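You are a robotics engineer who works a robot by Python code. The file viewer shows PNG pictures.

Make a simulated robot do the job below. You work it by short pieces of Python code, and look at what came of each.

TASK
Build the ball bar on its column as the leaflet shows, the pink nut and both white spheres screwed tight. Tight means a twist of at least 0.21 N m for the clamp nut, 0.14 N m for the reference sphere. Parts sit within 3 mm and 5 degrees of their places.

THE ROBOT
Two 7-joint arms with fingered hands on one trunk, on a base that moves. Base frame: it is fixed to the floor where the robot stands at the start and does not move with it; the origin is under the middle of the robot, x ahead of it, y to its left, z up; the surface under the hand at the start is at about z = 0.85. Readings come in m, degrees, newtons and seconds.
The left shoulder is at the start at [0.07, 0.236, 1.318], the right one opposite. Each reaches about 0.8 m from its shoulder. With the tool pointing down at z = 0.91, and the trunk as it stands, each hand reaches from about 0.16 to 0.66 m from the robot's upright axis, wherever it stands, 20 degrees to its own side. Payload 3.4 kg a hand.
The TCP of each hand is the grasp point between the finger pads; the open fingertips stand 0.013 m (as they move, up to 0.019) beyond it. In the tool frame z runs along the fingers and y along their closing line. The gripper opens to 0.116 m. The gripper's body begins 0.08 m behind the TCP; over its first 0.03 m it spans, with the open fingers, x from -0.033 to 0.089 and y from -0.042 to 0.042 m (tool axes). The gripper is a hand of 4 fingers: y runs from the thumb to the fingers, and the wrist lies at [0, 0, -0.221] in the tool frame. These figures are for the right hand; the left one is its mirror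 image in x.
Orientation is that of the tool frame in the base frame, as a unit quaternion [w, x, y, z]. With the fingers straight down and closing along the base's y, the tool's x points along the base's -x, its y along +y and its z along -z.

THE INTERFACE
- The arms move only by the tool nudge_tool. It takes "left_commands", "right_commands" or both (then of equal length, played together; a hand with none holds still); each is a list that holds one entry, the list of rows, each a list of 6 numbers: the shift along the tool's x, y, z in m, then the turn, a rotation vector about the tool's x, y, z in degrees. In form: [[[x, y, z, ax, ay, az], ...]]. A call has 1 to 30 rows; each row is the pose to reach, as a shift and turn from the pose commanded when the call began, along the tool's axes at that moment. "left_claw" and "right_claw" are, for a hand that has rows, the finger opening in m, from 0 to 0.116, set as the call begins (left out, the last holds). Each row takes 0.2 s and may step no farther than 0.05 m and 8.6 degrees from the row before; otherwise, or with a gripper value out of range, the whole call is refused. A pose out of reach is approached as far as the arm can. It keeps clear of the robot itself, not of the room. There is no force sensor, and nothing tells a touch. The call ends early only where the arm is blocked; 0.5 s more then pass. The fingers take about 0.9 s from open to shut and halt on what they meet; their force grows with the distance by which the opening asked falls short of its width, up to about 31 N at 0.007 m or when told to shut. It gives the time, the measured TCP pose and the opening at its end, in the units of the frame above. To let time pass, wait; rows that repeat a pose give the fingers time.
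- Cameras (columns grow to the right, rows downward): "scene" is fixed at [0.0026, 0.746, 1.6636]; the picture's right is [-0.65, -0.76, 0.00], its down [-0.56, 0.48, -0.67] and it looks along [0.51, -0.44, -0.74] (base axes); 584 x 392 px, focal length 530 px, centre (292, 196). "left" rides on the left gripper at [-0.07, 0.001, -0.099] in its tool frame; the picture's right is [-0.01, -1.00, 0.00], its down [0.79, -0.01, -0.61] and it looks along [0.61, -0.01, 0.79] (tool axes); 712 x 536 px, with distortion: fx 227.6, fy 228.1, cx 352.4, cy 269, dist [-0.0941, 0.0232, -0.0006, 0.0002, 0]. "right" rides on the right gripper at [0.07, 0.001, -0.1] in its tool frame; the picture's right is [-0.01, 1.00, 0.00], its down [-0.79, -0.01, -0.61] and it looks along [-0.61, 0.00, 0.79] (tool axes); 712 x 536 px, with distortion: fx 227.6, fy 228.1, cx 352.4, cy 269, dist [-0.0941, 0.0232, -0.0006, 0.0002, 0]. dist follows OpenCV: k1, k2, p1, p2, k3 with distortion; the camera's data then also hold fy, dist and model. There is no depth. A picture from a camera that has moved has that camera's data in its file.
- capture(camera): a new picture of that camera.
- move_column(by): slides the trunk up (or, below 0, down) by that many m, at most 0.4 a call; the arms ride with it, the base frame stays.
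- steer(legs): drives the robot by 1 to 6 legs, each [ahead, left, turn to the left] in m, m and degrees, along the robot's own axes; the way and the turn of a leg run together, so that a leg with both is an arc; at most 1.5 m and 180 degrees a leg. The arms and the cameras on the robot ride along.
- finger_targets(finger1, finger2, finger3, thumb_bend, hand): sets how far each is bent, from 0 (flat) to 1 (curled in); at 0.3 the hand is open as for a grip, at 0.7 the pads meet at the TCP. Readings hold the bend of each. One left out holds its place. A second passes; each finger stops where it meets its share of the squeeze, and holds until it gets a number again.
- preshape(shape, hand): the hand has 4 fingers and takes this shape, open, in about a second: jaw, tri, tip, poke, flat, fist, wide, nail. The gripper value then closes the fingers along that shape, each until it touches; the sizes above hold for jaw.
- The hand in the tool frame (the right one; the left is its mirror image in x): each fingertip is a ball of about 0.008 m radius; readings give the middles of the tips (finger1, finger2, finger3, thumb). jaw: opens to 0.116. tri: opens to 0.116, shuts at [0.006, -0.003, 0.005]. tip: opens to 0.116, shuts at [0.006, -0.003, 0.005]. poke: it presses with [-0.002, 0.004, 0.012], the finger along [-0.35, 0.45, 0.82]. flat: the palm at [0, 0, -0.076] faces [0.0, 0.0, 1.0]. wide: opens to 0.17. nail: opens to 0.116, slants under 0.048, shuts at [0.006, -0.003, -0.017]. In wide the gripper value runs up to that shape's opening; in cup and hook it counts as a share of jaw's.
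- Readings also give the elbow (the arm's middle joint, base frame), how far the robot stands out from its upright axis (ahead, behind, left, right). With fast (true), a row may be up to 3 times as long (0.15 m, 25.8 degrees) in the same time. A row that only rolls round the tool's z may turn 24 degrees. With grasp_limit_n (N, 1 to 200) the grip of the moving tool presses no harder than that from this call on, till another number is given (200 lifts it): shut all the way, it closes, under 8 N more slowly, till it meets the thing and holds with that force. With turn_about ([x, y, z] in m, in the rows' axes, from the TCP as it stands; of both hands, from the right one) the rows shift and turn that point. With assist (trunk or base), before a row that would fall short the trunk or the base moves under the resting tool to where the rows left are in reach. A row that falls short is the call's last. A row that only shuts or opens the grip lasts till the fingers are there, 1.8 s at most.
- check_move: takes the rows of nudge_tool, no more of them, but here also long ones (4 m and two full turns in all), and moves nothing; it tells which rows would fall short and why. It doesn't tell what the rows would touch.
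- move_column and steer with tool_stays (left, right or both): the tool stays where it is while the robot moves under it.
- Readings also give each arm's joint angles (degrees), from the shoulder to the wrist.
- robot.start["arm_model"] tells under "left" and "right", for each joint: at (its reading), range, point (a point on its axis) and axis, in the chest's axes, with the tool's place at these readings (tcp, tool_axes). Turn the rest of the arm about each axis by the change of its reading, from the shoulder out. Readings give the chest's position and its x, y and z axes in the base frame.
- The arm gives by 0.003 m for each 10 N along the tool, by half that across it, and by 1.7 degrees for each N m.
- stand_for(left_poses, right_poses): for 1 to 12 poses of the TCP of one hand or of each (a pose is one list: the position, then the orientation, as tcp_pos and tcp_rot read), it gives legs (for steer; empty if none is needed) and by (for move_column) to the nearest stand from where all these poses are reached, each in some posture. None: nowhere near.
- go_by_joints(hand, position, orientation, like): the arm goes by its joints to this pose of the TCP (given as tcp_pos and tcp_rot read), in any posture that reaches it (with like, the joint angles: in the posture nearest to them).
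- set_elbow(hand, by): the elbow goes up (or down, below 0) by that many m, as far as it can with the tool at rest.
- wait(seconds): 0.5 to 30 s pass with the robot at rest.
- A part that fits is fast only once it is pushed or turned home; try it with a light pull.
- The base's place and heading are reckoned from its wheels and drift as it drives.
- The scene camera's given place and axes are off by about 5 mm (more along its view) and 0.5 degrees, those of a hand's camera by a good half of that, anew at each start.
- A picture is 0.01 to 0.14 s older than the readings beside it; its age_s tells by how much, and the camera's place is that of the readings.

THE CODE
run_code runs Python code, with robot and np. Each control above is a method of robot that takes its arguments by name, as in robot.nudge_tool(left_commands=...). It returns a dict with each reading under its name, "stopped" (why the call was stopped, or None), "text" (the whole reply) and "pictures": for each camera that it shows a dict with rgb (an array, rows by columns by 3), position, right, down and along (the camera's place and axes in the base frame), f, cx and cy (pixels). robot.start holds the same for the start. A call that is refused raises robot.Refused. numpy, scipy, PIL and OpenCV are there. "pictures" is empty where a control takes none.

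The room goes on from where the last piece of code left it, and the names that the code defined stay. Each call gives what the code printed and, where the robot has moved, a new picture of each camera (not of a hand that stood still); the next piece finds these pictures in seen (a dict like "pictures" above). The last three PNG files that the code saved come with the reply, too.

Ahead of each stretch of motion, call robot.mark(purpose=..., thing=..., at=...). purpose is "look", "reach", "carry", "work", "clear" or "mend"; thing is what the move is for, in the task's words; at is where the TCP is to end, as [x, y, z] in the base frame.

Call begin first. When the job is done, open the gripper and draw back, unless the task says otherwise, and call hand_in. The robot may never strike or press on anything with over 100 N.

Request:
begin()

```text
The code runs in /workdir/runs/start0.
clock: 0.0
left_tcp_pos: [0.3183, 0.3544, 1.2545]
left_tcp_rot: [0.0, -0.001, 1.0, 0.0]
left_finger_gap: 0.1156
left_shape: jaw
left_bend: [0.3, 0.3, 0.3, 0.3]
left_fingertips: [[-0.0186, 0.0659, 0.0046], [0.019, 0.0665, 0.0054], [0.0196, -0.0665, 0.0054], [-0.0192, -0.0655, 0.0054]]
left_joint angles: [24.7, 126.0, -6.7, 126.1, -51.3, 87.1, -65.0]
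left_elbow: [0.0292, 0.4583, 1.4744]
right_tcp_pos: [0.4813, 0.0241, 1.1487]
right_tcp_rot: [-0.001, 0.0, 1.0, -0.001]
right_finger_gap: 0.1157
right_shape: jaw
right_bend: [0.3, 0.3, 0.3, 0.3]
right_fingertips: [[0.0189, 0.0654, 0.0045], [-0.0187, 0.0654, 0.0045], [-0.0195, -0.0661, 0.0055], [0.0185, -0.0657, 0.0051]]
right_joint angles: [95.0, 9.0, -86.8, 77.7, -86.1, 94.9, 159.1]
right_elbow: [0.3437, -0.25, 1.3442]
trunk travel left (down, up): [-0.825, 0.115]
robot x, y, heading: [0.0004, 0.0015, 0.2]
stands out: [0.527, 0.263, 0.537, 0.31]
chest position: [0.0039, 0.0021, 1.3179]
chest axes: [[1.0, 0.0, -0.0022], [0.0, 1.0, -0.0014], [0.0022, 0.0014, 1.0]]
at 0 s; pictures: scene, right, left
```

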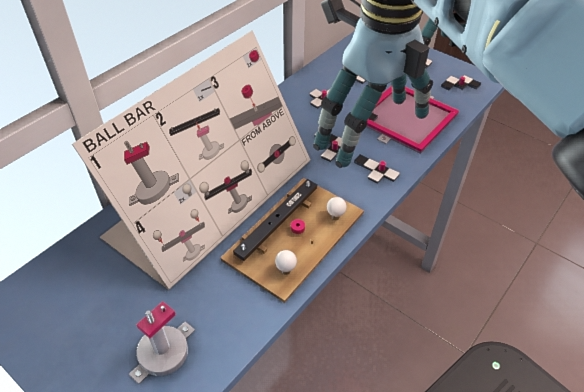

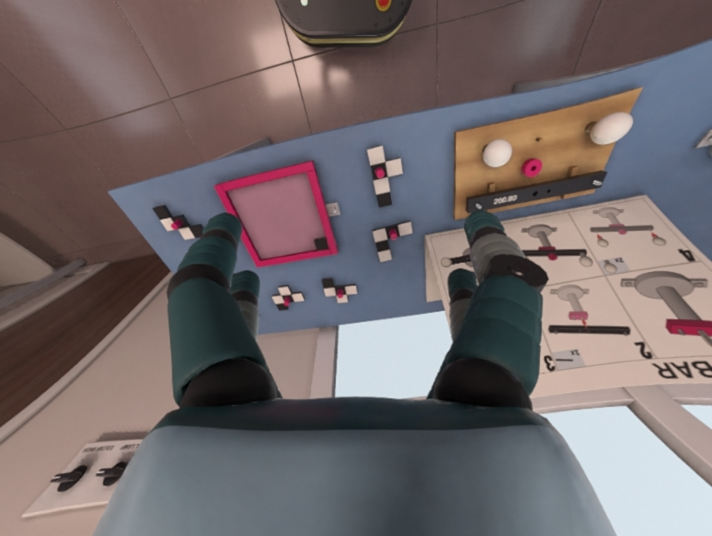

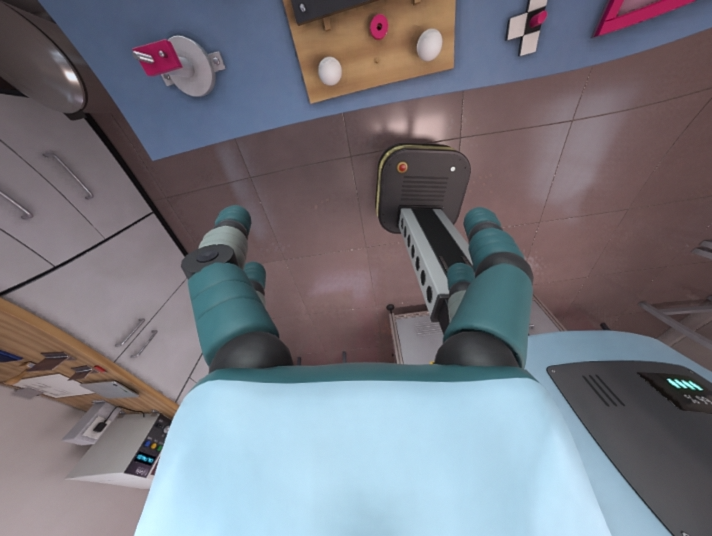

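```python
from PIL import Image
import cv2, json
S=robot.start
print(S.keys())
for k,v in S['pictures'].items():
    print(k,{a:b for a,b in v.items() if a!='rgb'})
print(S['arm_model'])
def up(img,box,s,name):
    im=Image.fromarray(img).crop(box)
    im=im.resize((int(im.width*s),int(im.height*s)),Image.LANCZOS); im.save(name)
up(S['pictures']['scene']['rgb'],(60,20,320,300),4,'a.png')
up(S['pictures']['scene']['rgb'],(110,160,380,392),4,'b.png')
up(S['pictures']['right']['rgb'],(420,70,712,400),3.5,'c.png')
```

```text
dict_keys(['stopped', 'text', 'clock', 'left_tcp_pos', 'left_tcp_rot', 'left_finger_gap', 'left_shape', 'left_bend', 'left_fingertips', 'left_joint angles', 'left_elbow', 'right_tcp_pos', 'right_tcp_rot', 'right_finger_gap', 'right_shape', 'right_bend', 'right_fingertips', 'right_joint angles', 'right_elbow', 'trunk travel left (down, up)', 'robot x, y, heading', 'stands out', 'chest position', 'chest axes', 'pictures', 'arm_model'])
scene {'position': array([0.0026, 0.746 , 1.6636]), 'right': array([-0.6469, -0.7626,  0.    ]), 'down': array([-0.5643,  0.4787, -0.6727]), 'along': array([ 0.513 , -0.4351, -0.7399]), 'f': 529.6, 'cx': 292.0, 'cy': 196.0, 'age_s': 0.054}
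right {'position': array([0.4101, 0.0251, 1.2492]), 'right': array([7.7e-03, 1.0e+00, 6.0e-04]), 'down': array([ 0.7939, -0.0064,  0.608 ]), 'along': array([ 0.608 , -0.0043, -0.7939]), 'f': 227.6, 'cx': 352.4, 'cy': 269.0, 'fy': 228.1, 'dist': array([-0.0941,  0.0232, -0.0006,  0.0002,  0.    ]), 'model': 'radial', 'age_s': 0.046}
left {'position': array([0.3898, 0.3539, 1.3525]), 'right': array([ 1.140e-02, -9.999e-01,  5.000e-04]), 'down': array([-0.7951, -0.0088,  0.6064]), 'along': array([-0.6064, -0.0073, -0.7951]), 'f': 227.6, 'cx': 352.4, 'cy': 269.0, 'fy': 228.1, 'dist': array([-0.0941,  0.0232, -0.0006,  0.0002,  0.    ]), 'model': 'radial', 'age_s': 0.03}
{'left': {'at': [24.73, 126.04, -6.71, 126.08, -51.34, 87.1, -65.01], 'range': [[-66.0, 170.0], [-23.0, 147.0], [-147.0, 147.0], [2.0, 144.0], [-164.0, 164.0], [-115.0, 115.0], [-172.0, 172.0]], 'point': [[0.0671, 0.1674, 0.0005], [0.0671, 0.2343, 0.0006], [0.0468, 0.3006, 0.0444], [0.0264, 0.4572, 0.1564], [0.1246, 0.4362, 0.1698], [0.3116, 0.3494, 0.1602], [0.3119, 0.3496, 0.1052]], 'axis': [[0.0, -1.0, -0.0014], [0.9074, -0.0006, 0.4203], [0.2473, -0.8079, -0.5349], [0.2315, 0.5854, -0.777], [-0.9061, 0.4206, 0.0468], [0.4212, 0.9069, 0.0048], [-0.0054, -0.0028, 1.0]], 'slides': [False, False, False, False, False, False, False], 'tcp': [0.3128, 0.3501, -0.0613], 'tool_axes': [[-1.0, -0.0014, -0.0055], [-0.0014, 1.0, 0.0028], [0.0054, 0.0028, -1.0]]}, 'right': {'at': [94.95, 8.98, -86.75, 77.73, -86.12, 94.91, 159.05], 'range': [[-66.0, 170.0], [-23.0, 147.0], [-147.0, 147.0], [2.0, 144.0], [-164.0, 164.0], [-115.0, 115.0], [-172.0, 172.0]], 'point': [[0.0671, -0.171, 0.0], [0.0671, -0.2379, -0.0001], [0.1478, -0.2507, 0.0071], [0.3405, -0.2523, 0.0258], [0.4017, -0.1724, 0.0364], [0.4752, 0.0196, 0.0547],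 [0.4754, 0.0197, -0.0003]], 'axis': [[0.0, -1.0, -0.0014], [0.0885, 0.0013, -0.9961], [0.9839, -0.1563, 0.0872], [-0.0972, -0.0573, 0.9936], [0.356, 0.9303, 0.0884], [-0.9339, 0.3576, -0.0025], [0.0034, 0.0018, -1.0]], 'slides': [False, False, False, False, False, False, False], 'tcp': [0.4759, 0.02, -0.1668], 'tool_axes': [[-1.0, 0.0001, -0.0034], [0.0001, 1.0, 0.0018], [0.0034, 0.0018, -1.0]]}}
at 0 s; pictures: a.png, b.png, c.png
```

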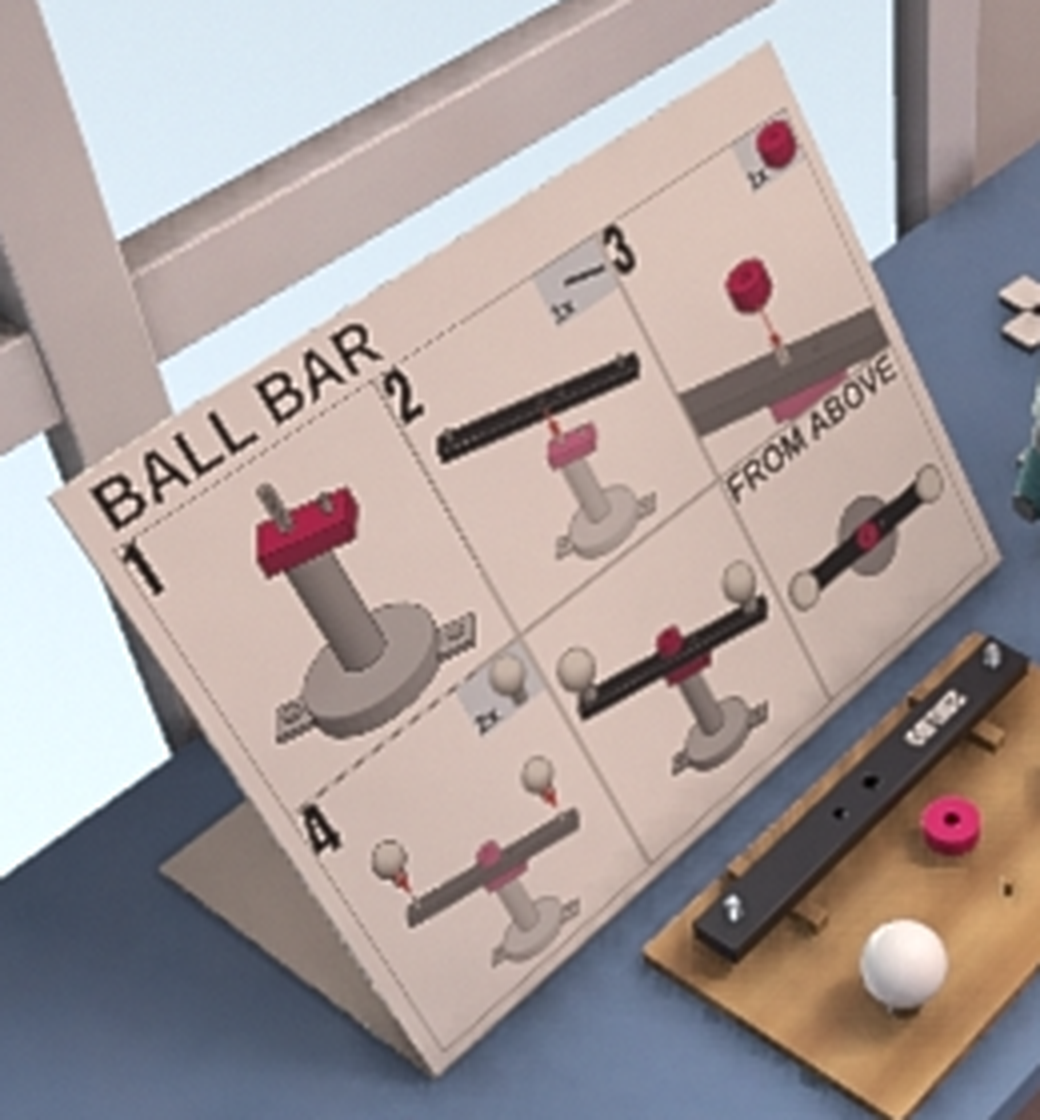

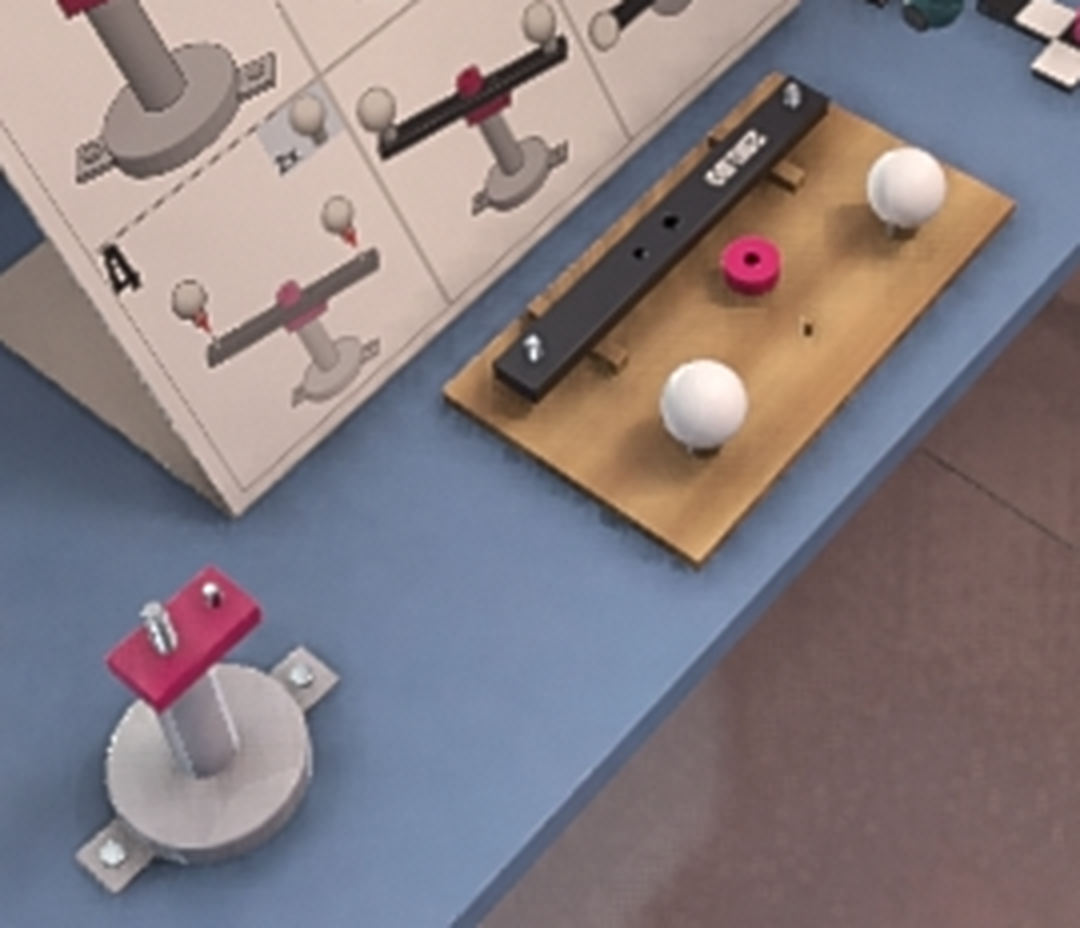

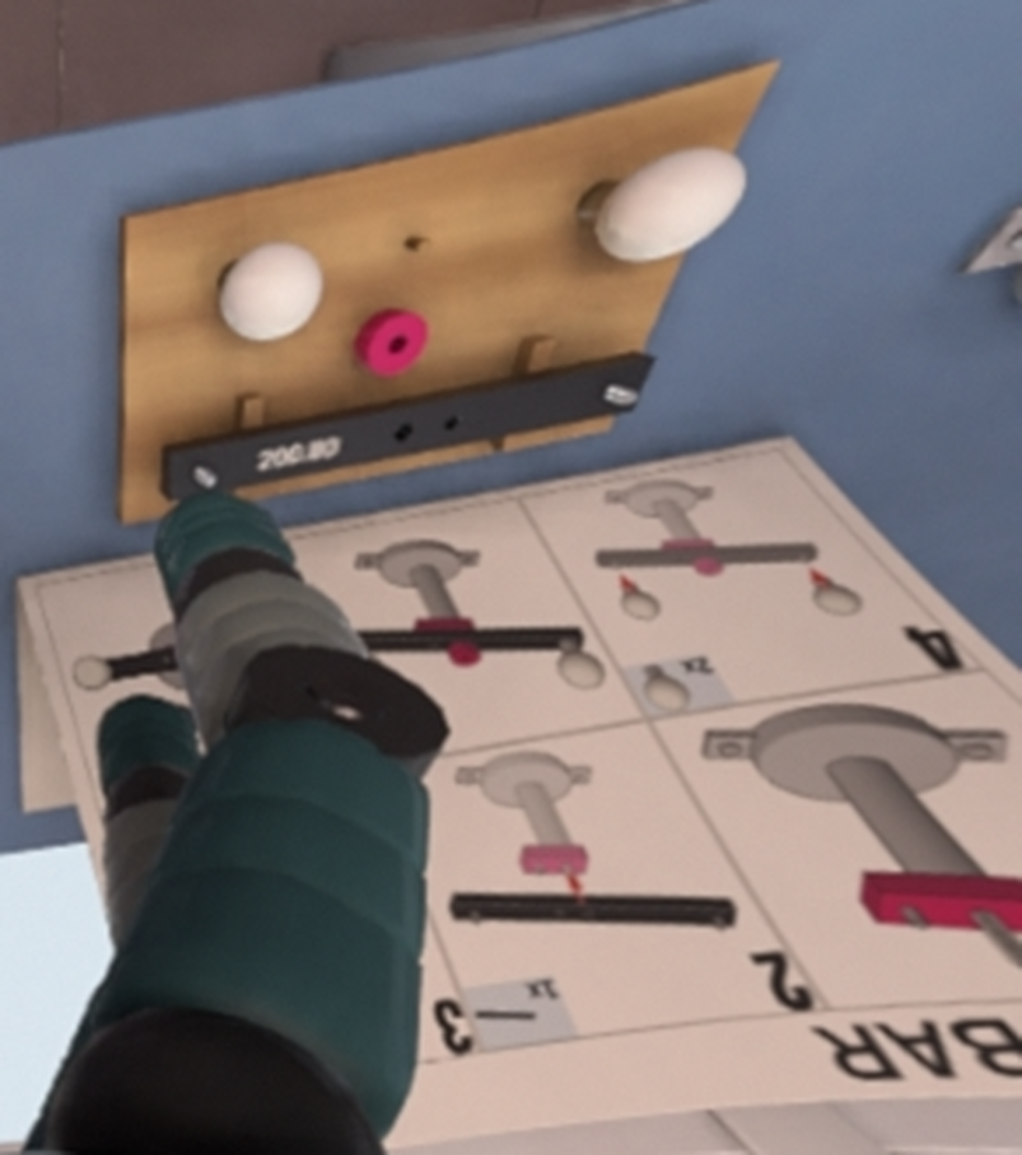

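```python
from scipy.spatial.transform import Rotation as Rot
P0=S['pictures']
def ray(cam,u,v):
    fx=cam['f']; fy=cam.get('fy',fx)
    if 'dist' in cam:
        K=np.array([[fx,0,cam['cx']],[0,fy,cam['cy']],[0,0,1.]])
        p=cv2.undistortPointsIter(np.array([[[u,v]]],float),K,np.array(cam['dist'],float),None,None,(cv2.TERM_CRITERIA_COUNT|cv2.TERM_CRITERIA_EPS,100,1e-10))[0,0]
    else: p=np.array([(u-cam['cx'])/fx,(v-cam['cy'])/fy])
    d=np.array(cam['right'])*p[0]+np.array(cam['down'])*p[1]+np.array(cam['along'])
    return np.array(cam['position'],float),d/np.linalg.norm(d)
def proj(cam,X):
    X=np.atleast_2d(np.array(X,float))-cam['position']
    x=X@cam['right']/(X@cam['along']); y=X@cam['down']/(X@cam['along'])
    fx=cam['f']; fy=cam.get('fy',fx)
    if 'dist' in cam:
        k1,k2,p1,p2,k3=cam['dist']; r2=x*x+y*y; g=1+k1*r2+k2*r2*r2+k3*r2**3
        x,y=x*g+2*p1*x*y+p2*(r2+2*x*x), y*g+p1*(r2+2*y*y)+2*p2*x*y
    return np.stack([fx*x+cam['cx'],fy*y+cam['cy']],1).squeeze()
def onz(cam,u,v,z):
    o,d=ray(cam,u,v); return o+d*(z-o[2])/d[2]
def tri(*obs):
    A=np.zeros((3,3));b=np.zeros(3)
    for c,u,v in obs:
        o,d=ray(c,u,v); M=np.eye(3)-np.outer(d,d); A+=M;b+=M@o
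    X=np.linalg.solve(A,b)
    return X,[np.round(proj(c,X)-[u,v],1) for c,u,v in obs]
def zoom(img,box,s,name,grid=10):
    from PIL import ImageDraw
    im=Image.fromarray(img).crop(box)
    im=im.resize((int(im.width*s),int(im.height*s)),Image.BICUBIC)
    d=ImageDraw.Draw(im)
    if grid:
        for u in range((box[0]//grid+1)*grid,box[2],grid):
            x=(u-box[0]+.5)*s; d.line([(x,0),(x,8)],fill=(255,255,0)); d.text((x+2,8),str(u),fill=(255,255,0))
        for v in range((box[1]//grid+1)*grid,box[3],grid):
            y=(v-box[1]+.5)*s; d.line([(0,y),(8,y)],fill=(255,255,0)); d.text((10,y-4),str(v),fill=(255,255,0))
    im.save(name)
np.set_printoptions(precision=4,suppress=True)
zoom(P0['left']['rgb'],(120,20,240,110),9,'a.png')
zoom(P0['left']['rgb'],(270,0,470,110),6,'b.png')
zoom(P0['scene']['rgb'],(120,290,210,392),10,'c.png')
```

```text
at 0 s; pictures: a.png, b.png, c.png
```

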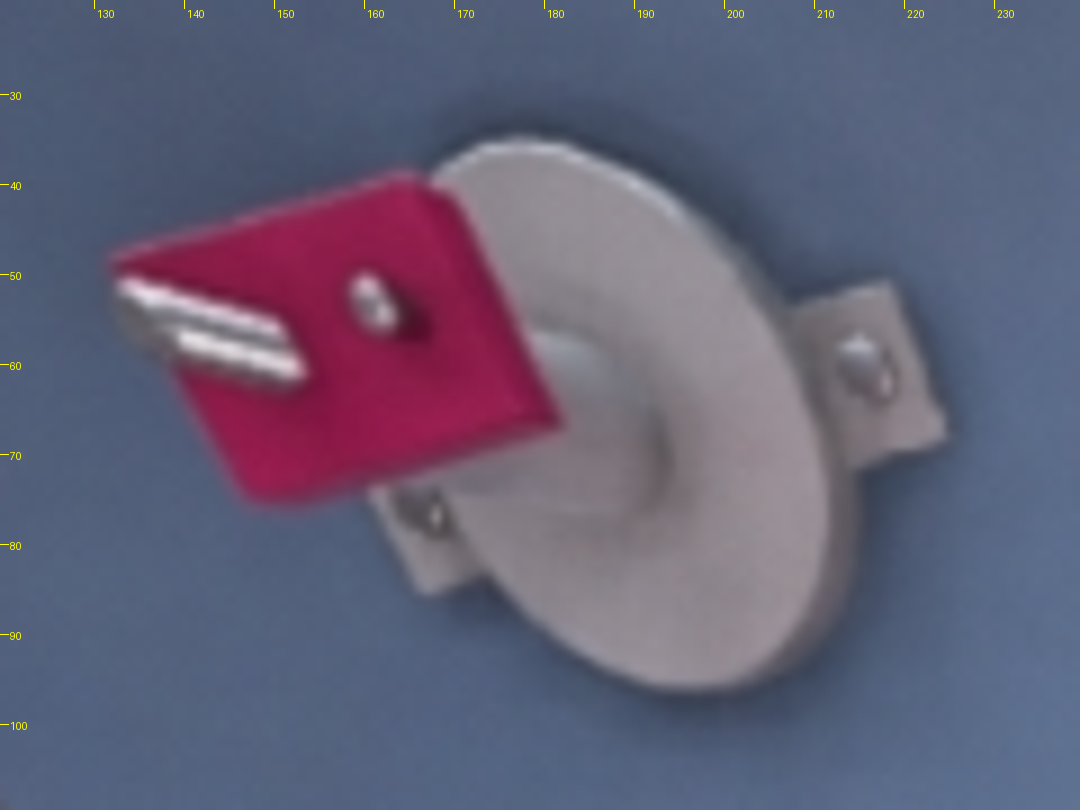

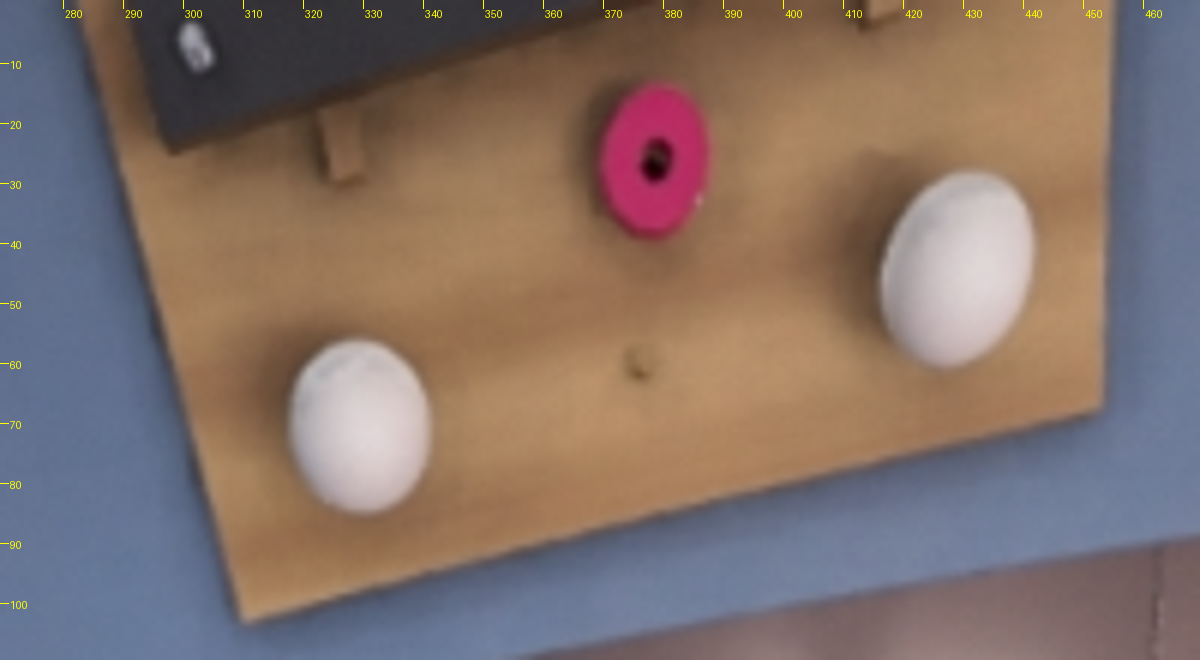

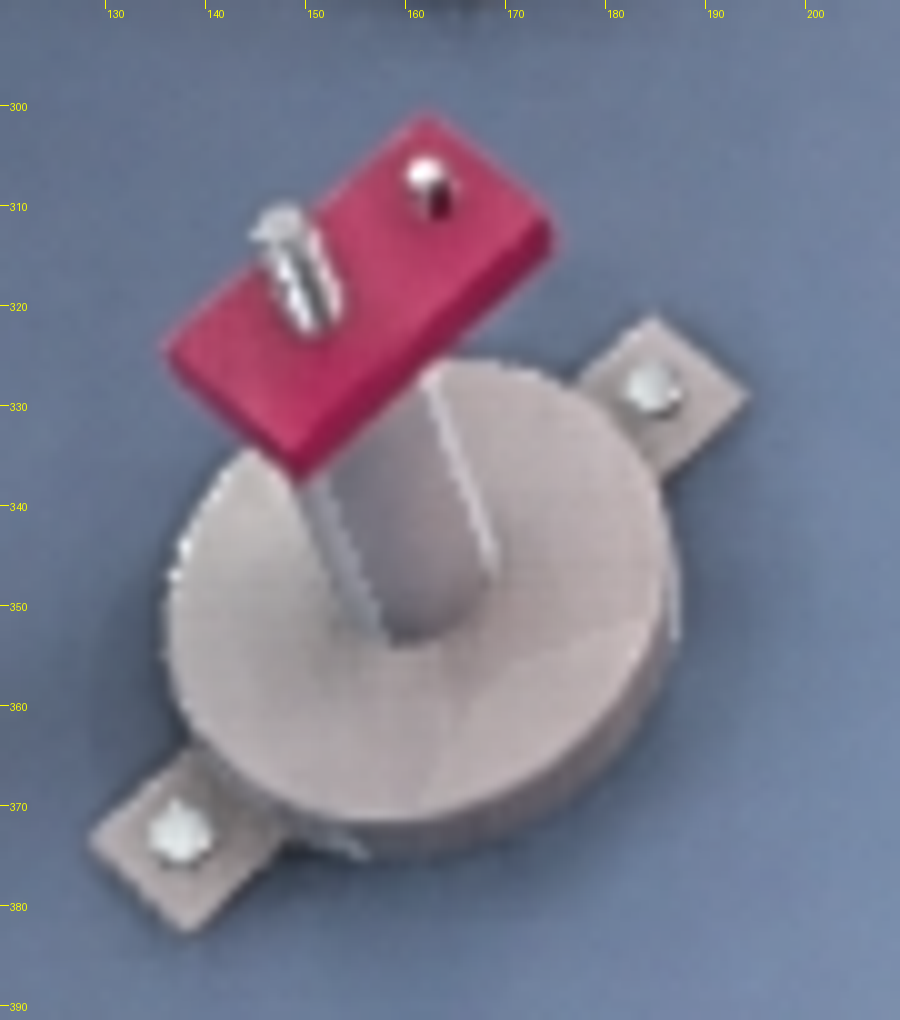

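```python
zoom(P0['scene']['rgb'],(215,170,370,305),7,'a.png')
zoom(P0['right']['rgb'],(445,80,650,230),5.5,'b.png')
```

```text
at 0 s; pictures: a.png, b.png
```

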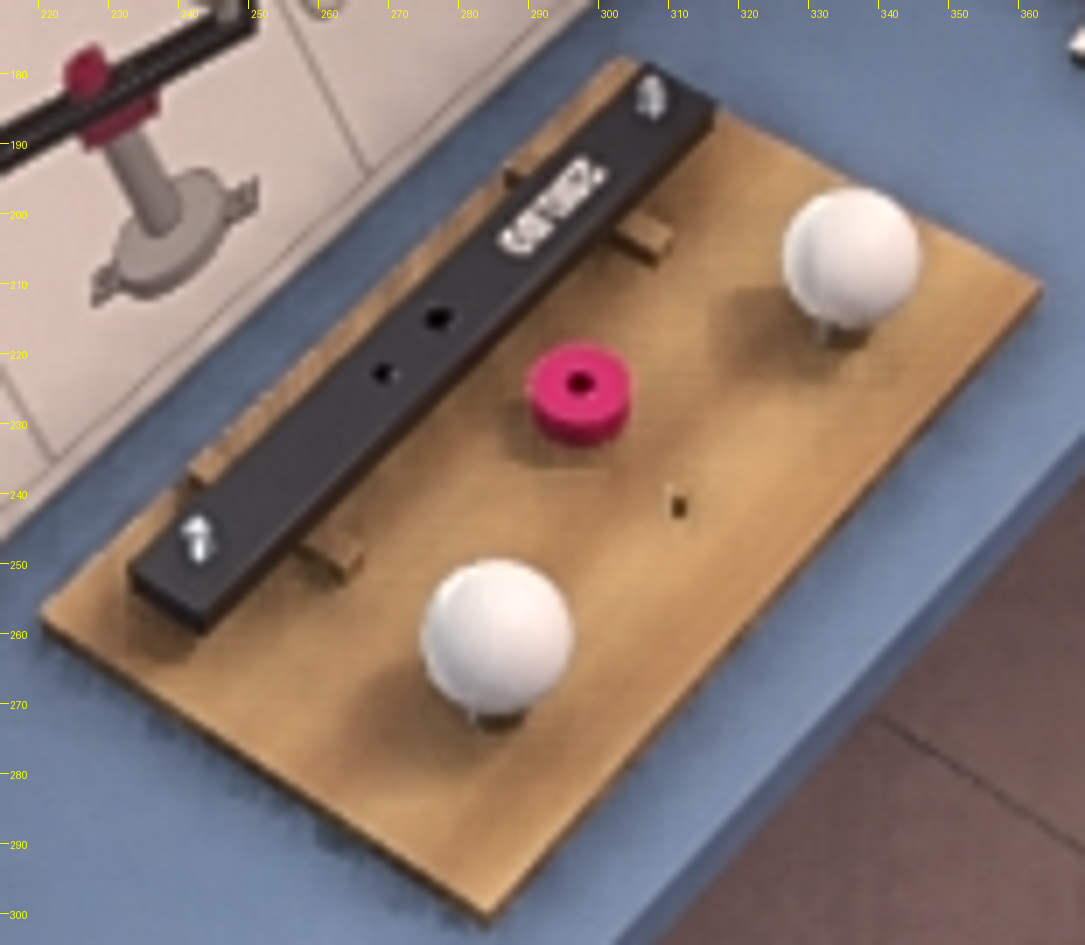

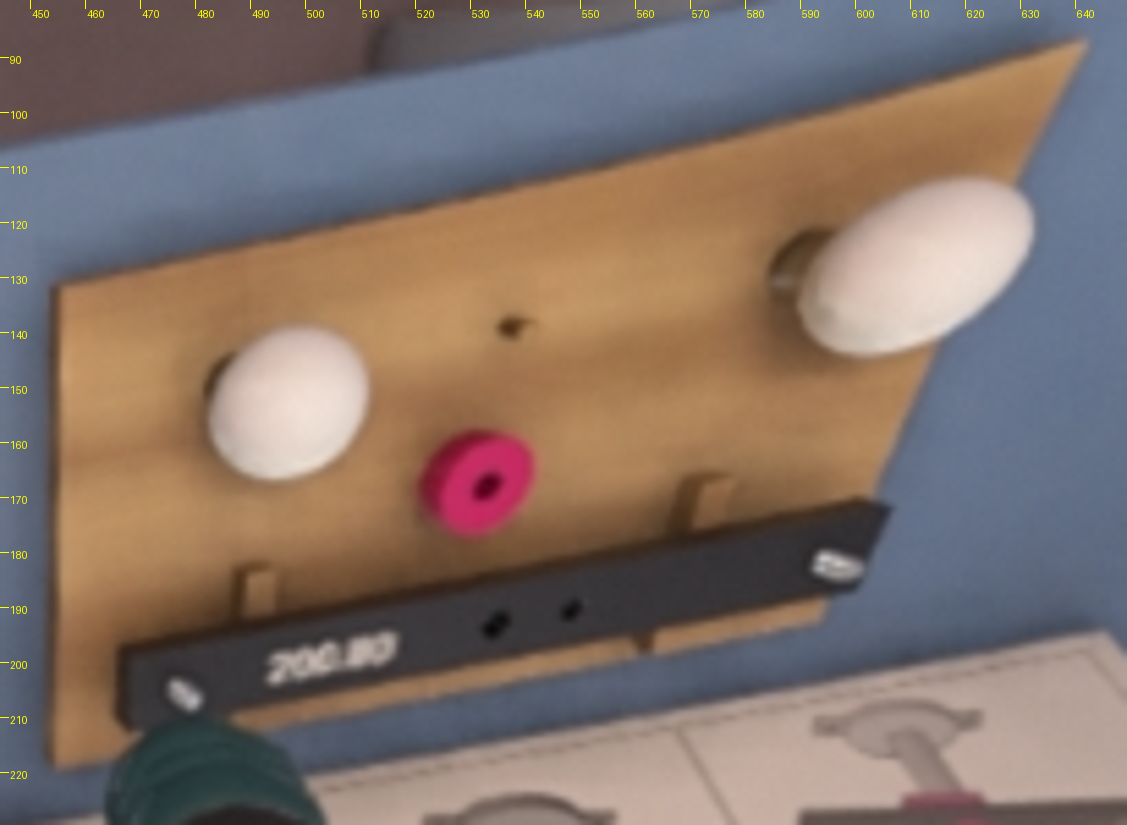

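```python
sc,rc,lc=P0['scene'],P0['right'],P0['left']
def z1(x,y): return (215+x/7-.5,170+y/7-.5)
def z2(x,y): return (445+x/5.5-.5,80+y/5.5-.5)
def z3(x,y): return (270+x/6-.5,y/6-.5)
def z4(x,y): return (120+x/9-.5,20+y/9-.5)
def z5(x,y): return (120+x/10-.5,290+y/10-.5)
T={}
def t(n,*o):
    X,r=tri(*o); T[n]=X; print(n,X,r)
t('hole_big',(sc,*z1(438,318)),(rc,*z2(496,626)))
t('hole_small',(sc,*z1(383,373)),(rc,*z2(571,610)))
t('nut top',(sc,*z1(580,383)),(rc,*z2(487,487)),(lc,*z3(656,158)))
t('sphR',(sc,*z1(851,257)),(rc,*z2(289,402)),(lc,*z3(957,269)))
t('sphL',(sc,*z1(497,636)),(rc,*z2(914,266)),(lc,*z3(360,426)))
t('board c1',(sc,*z1(487,915)),(rc,*z2(1087,40)),(lc,*z3(243,622)))
t('board c2',(sc,*z1(1042,287)),(rc,*z2(57,287)),(lc,*z3(1103,407)))
t('board c3',(sc,*z1(622,55)),(rc,*z2(53,768)))
t('board c4',(sc,*z1(41,610)),(rc,*z2(822,620)))
t('peg',(sc,*z1(678,507)),(rc,*z2(512,328)),(lc,*z3(640,368)))
t('studL top',(sc,*z1(197,525)),(rc,*z2(850,569)),(lc,*z3(194,36)))
t('studR top',(sc,*z1(651,86)),(rc,*z2(192,700)))
t('bar cLnear',(sc,*z1(203,616)),(rc,*z2(892,508)),(lc,*z3(168,148)))
t('bar cLfar',(sc,*z1(130,568)),(rc,*z2(857,590)))
t('bar cRnear',(sc,*z1(715,103)),(rc,*z2(133,657)))
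t('stud top',(sc,*z5(280,225)),(lc,*z4(135,308)))
t('stud base',(sc,*z5(318,318)),(lc,*z4(285,355)))
t('pin top',(sc,*z5(425,175)),(lc,*z4(368,298)))
t('pin base',(sc,*z5(435,205)),(lc,*z4(405,320)))
t('sad1',(sc,*z5(428,113)),(lc,*z4(412,172)))
t('sad2',(sc,*z5(548,212)),(lc,*z4(520,405)))
t('sad3',(sc,*z5(296,455)),(lc,*z4(243,497)))
t('sad4',(sc,*z5(162,350)),(lc,*z4(107,262)))
t('bolt1',(sc,*z5(652,385)),(lc,*z4(862,365)))
t('bolt2',(sc,*z5(180,830)),(lc,*z4(420,508)))
```

```text
hole_big [0.531  0.338  0.8775] [array([-0.8, -0.8]), array([-0.1, -1.3])]
hole_small [0.5258 0.3616 0.8767] [array([-0.8, -0.7]), array([-0.1, -1.1])]
nut top [0.4914 0.3178 0.8728] [array([ 0. , -1.7]), array([-1.3, -1.1]), array([-2.3,  0.5])]
sphR [0.4683 0.2395 0.8876] [array([-0.5, -1.6]), array([-1.2, -0.9]), array([-1.9,  1.4])]
sphL [0.4328 0.3956 0.8876] [array([ 0.3, -2. ]), array([-3. , -0.1]), array([-2.8,  1.3])]
board c1 [0.388  0.4366 0.8528] [array([ 0.3, -2.1]), array([-3.8, -0.2]), array([-2.7,  0.8])]
board c2 [0.4459 0.1824 0.8517] [array([-0.8, -1.6]), array([-1.3, -0.9]), array([-1.8,  1.3])]
board c3 [0.5917 0.2168 0.8548] [array([-0.8, -0.9]), array([-0.2, -1.3])]
board c4 [0.5339 0.4723 0.8565] [array([-0.6, -0.6]), array([-0. , -0.9])]
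peg [0.4508 0.3178 0.8571] [array([-0.2, -1.7]), array([-1.4, -1.2]), array([-2. ,  0.5])]
studL top [0.509  0.4325 0.8875] [array([ 1. , -1.4]), array([-1.9, -0.7]), array([-3.3, -0.3])]
studR top [0.5533 0.2398 0.887 ] [array([-0.9, -0.9]), array([-0.2, -1.4])]
bar cLnear [0.4927 0.4441 0.8766] [array([ 0.9, -2.1]), array([-2.4, -1.6]), array([-3.9, -0.6])]
bar cLfar [0.5172 0.4537 0.8771] [array([-0.9, -0.9]), array([-0.1, -1.3])]
bar cRnear [0.544  0.2228 0.8757] [array([-0.9, -0.8]), array([-0.2, -1.5])]
stud top [0.4495 0.648  0.9588] [array([1.4, 0.8]), array([-2.6, -2.4])]
stud base [0.4488 0.6478 0.9314] [array([1.5, 0.9]), array([-2.3, -2.3])]
pin top [0.4537 0.6241 0.9416] [array([1.4, 0.8]), array([-2.2, -2.2])]
pin base [0.4525 0.6243 0.9343] [array([1.5, 0.8]), array([-2.2, -2.3])]
sad1 [0.469  0.6162 0.9318] [array([1.4, 0.8]), array([-2.3, -2.5])]
sad2 [0.4421 0.6114 0.9321] [array([1.1, 0.6]), array([-1.5, -1.5])]
sad3 [0.4309 0.6626 0.9329] [array([1. , 0.6]), array([-1.5, -1.3])]
sad4 [0.4585 0.6689 0.9326] [array([1.6, 1. ]), array([-2.9, -2.7])]
bolt1 [0.4587 0.5982 0.8374] [array([1.2, 0.5]), array([-1.2, -1.4])]
bolt2 [0.4396 0.6988 0.8366] [array([2., 1.]), array([-2.2, -2.1])]
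at 0 s; pictures: none, as the robot has not moved
```

```python
print('cabinet floor',onz(lc,88,115,0),onz(lc,190,255,0))
print('table corner',onz(lc,153,160,0.84),onz(lc,460,92,0.84),onz(rc,109,190,0.84))
print('base front',onz(lc,420,145,0.25),onz(lc,380,160,0.25),onz(lc,470,160,0.25))
print('leaflet bottom',onz(sc,168,289,0.84),onz(sc,310,160,0.84))
print(tri((sc,168.5,289),(rc,645,195)),tri((sc,310,159.5),(rc,425,235)))
for z in (1.05,1.1,1.15): print(z,onz(sc,72,144,z),onz(sc,252,30,z))
def quat(yaw):
    c,s=np.cos(np.radians(yaw)),np.sin(np.radians(yaw))
    R=np.array([[c,s,0],[s,-c,0],[0,0,-1.]]).T
    q=Rot.from_matrix(R).as_quat(); return [q[3],*q[:3]]
poses=[[0.525,0.365,0.876]+quat(103),[0.491,0.318,0.868]+quat(270),[0.468,0.24,0.89]+quat(270),[0.454,0.62,0.945]+quat(281),[0.43,0.746,0.98]+quat(281),[0.468,0.55,0.98]+quat(281)]
print(robot.stand_for(left_poses=[[float(x) for x in p] for p in poses]))
```

```text
cabinet floor [0.3578 1.7448 0.    ] [-0.5246  1.5554  0.    ]
table corner [0.2948 0.7917 0.84  ] [0.4136 0.154  0.84  ] [ 0.5289 -0.4446  0.84  ]
base front [0.2387 0.0534 0.25  ] [0.1708 0.2257 0.25  ] [ 0.1855 -0.1914  0.25  ]
leaflet bottom [0.5453 0.5804 0.84  ] [0.6307 0.1604 0.84  ]
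(array([0.5403, 0.5821, 0.8507]), [array([-0.9, -0.9]), array([ 0. , -1.2])]) (array([0.6267, 0.1672, 0.852 ]), [array([-1. , -1.1]), array([-0.3, -1.6])])
1.05 [0.7649 0.5955 1.05  ] [0.8594 0.1341 1.05  ]
1.1 [0.7028 0.6077 1.1   ] [0.7896 0.184  1.1   ]
1.15 [0.6407 0.62   1.15  ] [0.7198 0.2339 1.15  ]
{'stopped': None, 'text': 'legs: [[0.075, 0.15, 0.0]]\nby: 0.0', 'legs': [[0.075, 0.15, 0.0]], 'by': 0.0, 'pictures': {}}
at 0 s; pictures: scene
```

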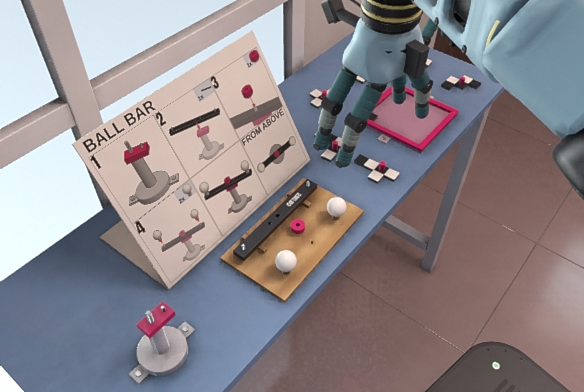

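```python
LOG=[]
def show(r,keys=('clock','stopped','left_tcp_pos','left_tcp_rot','left_finger_gap','left_joint angles','left_elbow')):
    for k in keys: print(k,r.get(k))
robot.mark(purpose='reach',thing='ball bar',at=[0.525,0.365,0.876])
r=robot.steer(legs=[[0.02,0.22,0]],tool_stays='right')
print(r['text']); last=r
```

```text
clock: 5.3
left_tcp_pos: [0.3359, 0.5726, 1.255]
left_tcp_rot: [-0.001, -0.001, 1.0, 0.0]
left_finger_gap: 0.1156
left_shape: jaw
left_bend: [0.3, 0.3, 0.3, 0.3]
left_fingertips: [[-0.0186, 0.0659, 0.0046], [0.019, 0.0665, 0.0054], [0.0196, -0.0665, 0.0054], [-0.0192, -0.0655, 0.0054]]
left_joint angles: [24.7, 126.0, -6.8, 126.0, -51.4, 87.1, -65.1]
left_elbow: [0.0498, 0.6789, 1.4726]
right_tcp_pos: [0.4801, 0.0224, 1.1492]
right_tcp_rot: [-0.001, -0.001, 1.0, -0.001]
right_finger_gap: 0.1157
right_shape: jaw
right_bend: [0.3, 0.3, 0.3, 0.3]
right_fingertips: [[0.0189, 0.0654, 0.0045], [-0.0187, 0.0654, 0.0045], [-0.0195, -0.0661, 0.0055], [0.0185, -0.0657, 0.0051]]
right_joint angles: [93.3, 50.7, -84.7, 106.0, -85.8, 97.1, 145.6]
right_elbow: [0.2824, -0.2116, 1.3333]
trunk travel left (down, up): [-0.825, 0.115]
robot x, y, heading: [0.017, 0.2229, -0.1]
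stands out: [0.51, 0.263, 0.536, 0.496]
chest position: [0.0205, 0.2196, 1.3182]
chest axes: [[1.0, 0.0014, -0.0017], [-0.0014, 1.0, -0.0002], [0.0017, 0.0002, 1.0]]
at 5 s; pictures: scene, left
```

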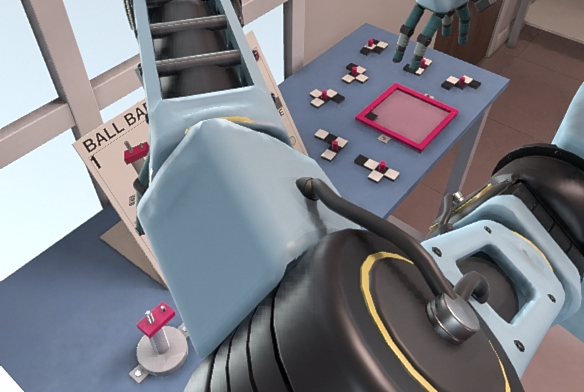

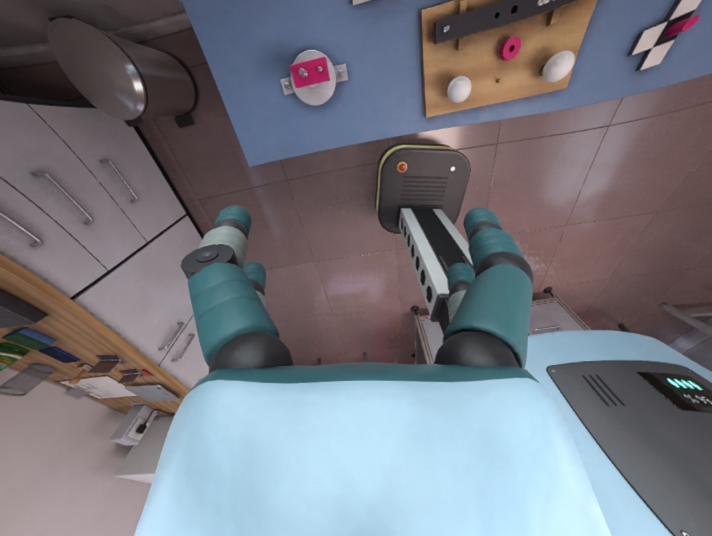

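```python
L1=seen['left']; R1=robot.capture(camera='right')['pictures']['right']
print({a:b for a,b in L1.items() if a!='rgb'});print({a:b for a,b in R1.items() if a!='rgb'})
zoom(L1['rgb'],(275,40,355,115),12,'a.png')
zoom(L1['rgb'],(415,0,605,125),6,'b.png')
zoom(R1['rgb'],(445,80,650,230),5.5,'c.png')
```

```text
{'position': array([0.4072, 0.5719, 1.3544]), 'right': array([ 0.0129, -0.9999,  0.0006]), 'down': array([-0.7953, -0.01  ,  0.6061]), 'along': array([-0.6061, -0.0083, -0.7954]), 'f': 227.6, 'cx': 352.4, 'cy': 269.0, 'fy': 228.1, 'dist': array([-0.0941,  0.0232, -0.0006,  0.0002,  0.    ]), 'model': 'radial', 'age_s': 0.025}
{'position': array([0.4086, 0.0236, 1.2488]), 'right': array([ 0.0076,  1.    , -0.0018]), 'down': array([ 0.7959, -0.005 ,  0.6054]), 'along': array([ 0.6054, -0.006 , -0.7959]), 'f': 227.6, 'cx': 352.4, 'cy': 269.0, 'fy': 228.1, 'dist': array([-0.0941,  0.0232, -0.0006,  0.0002,  0.    ]), 'model': 'radial', 'age_s': 0.041}
at 5 s; pictures: a.png, b.png, c.png
```

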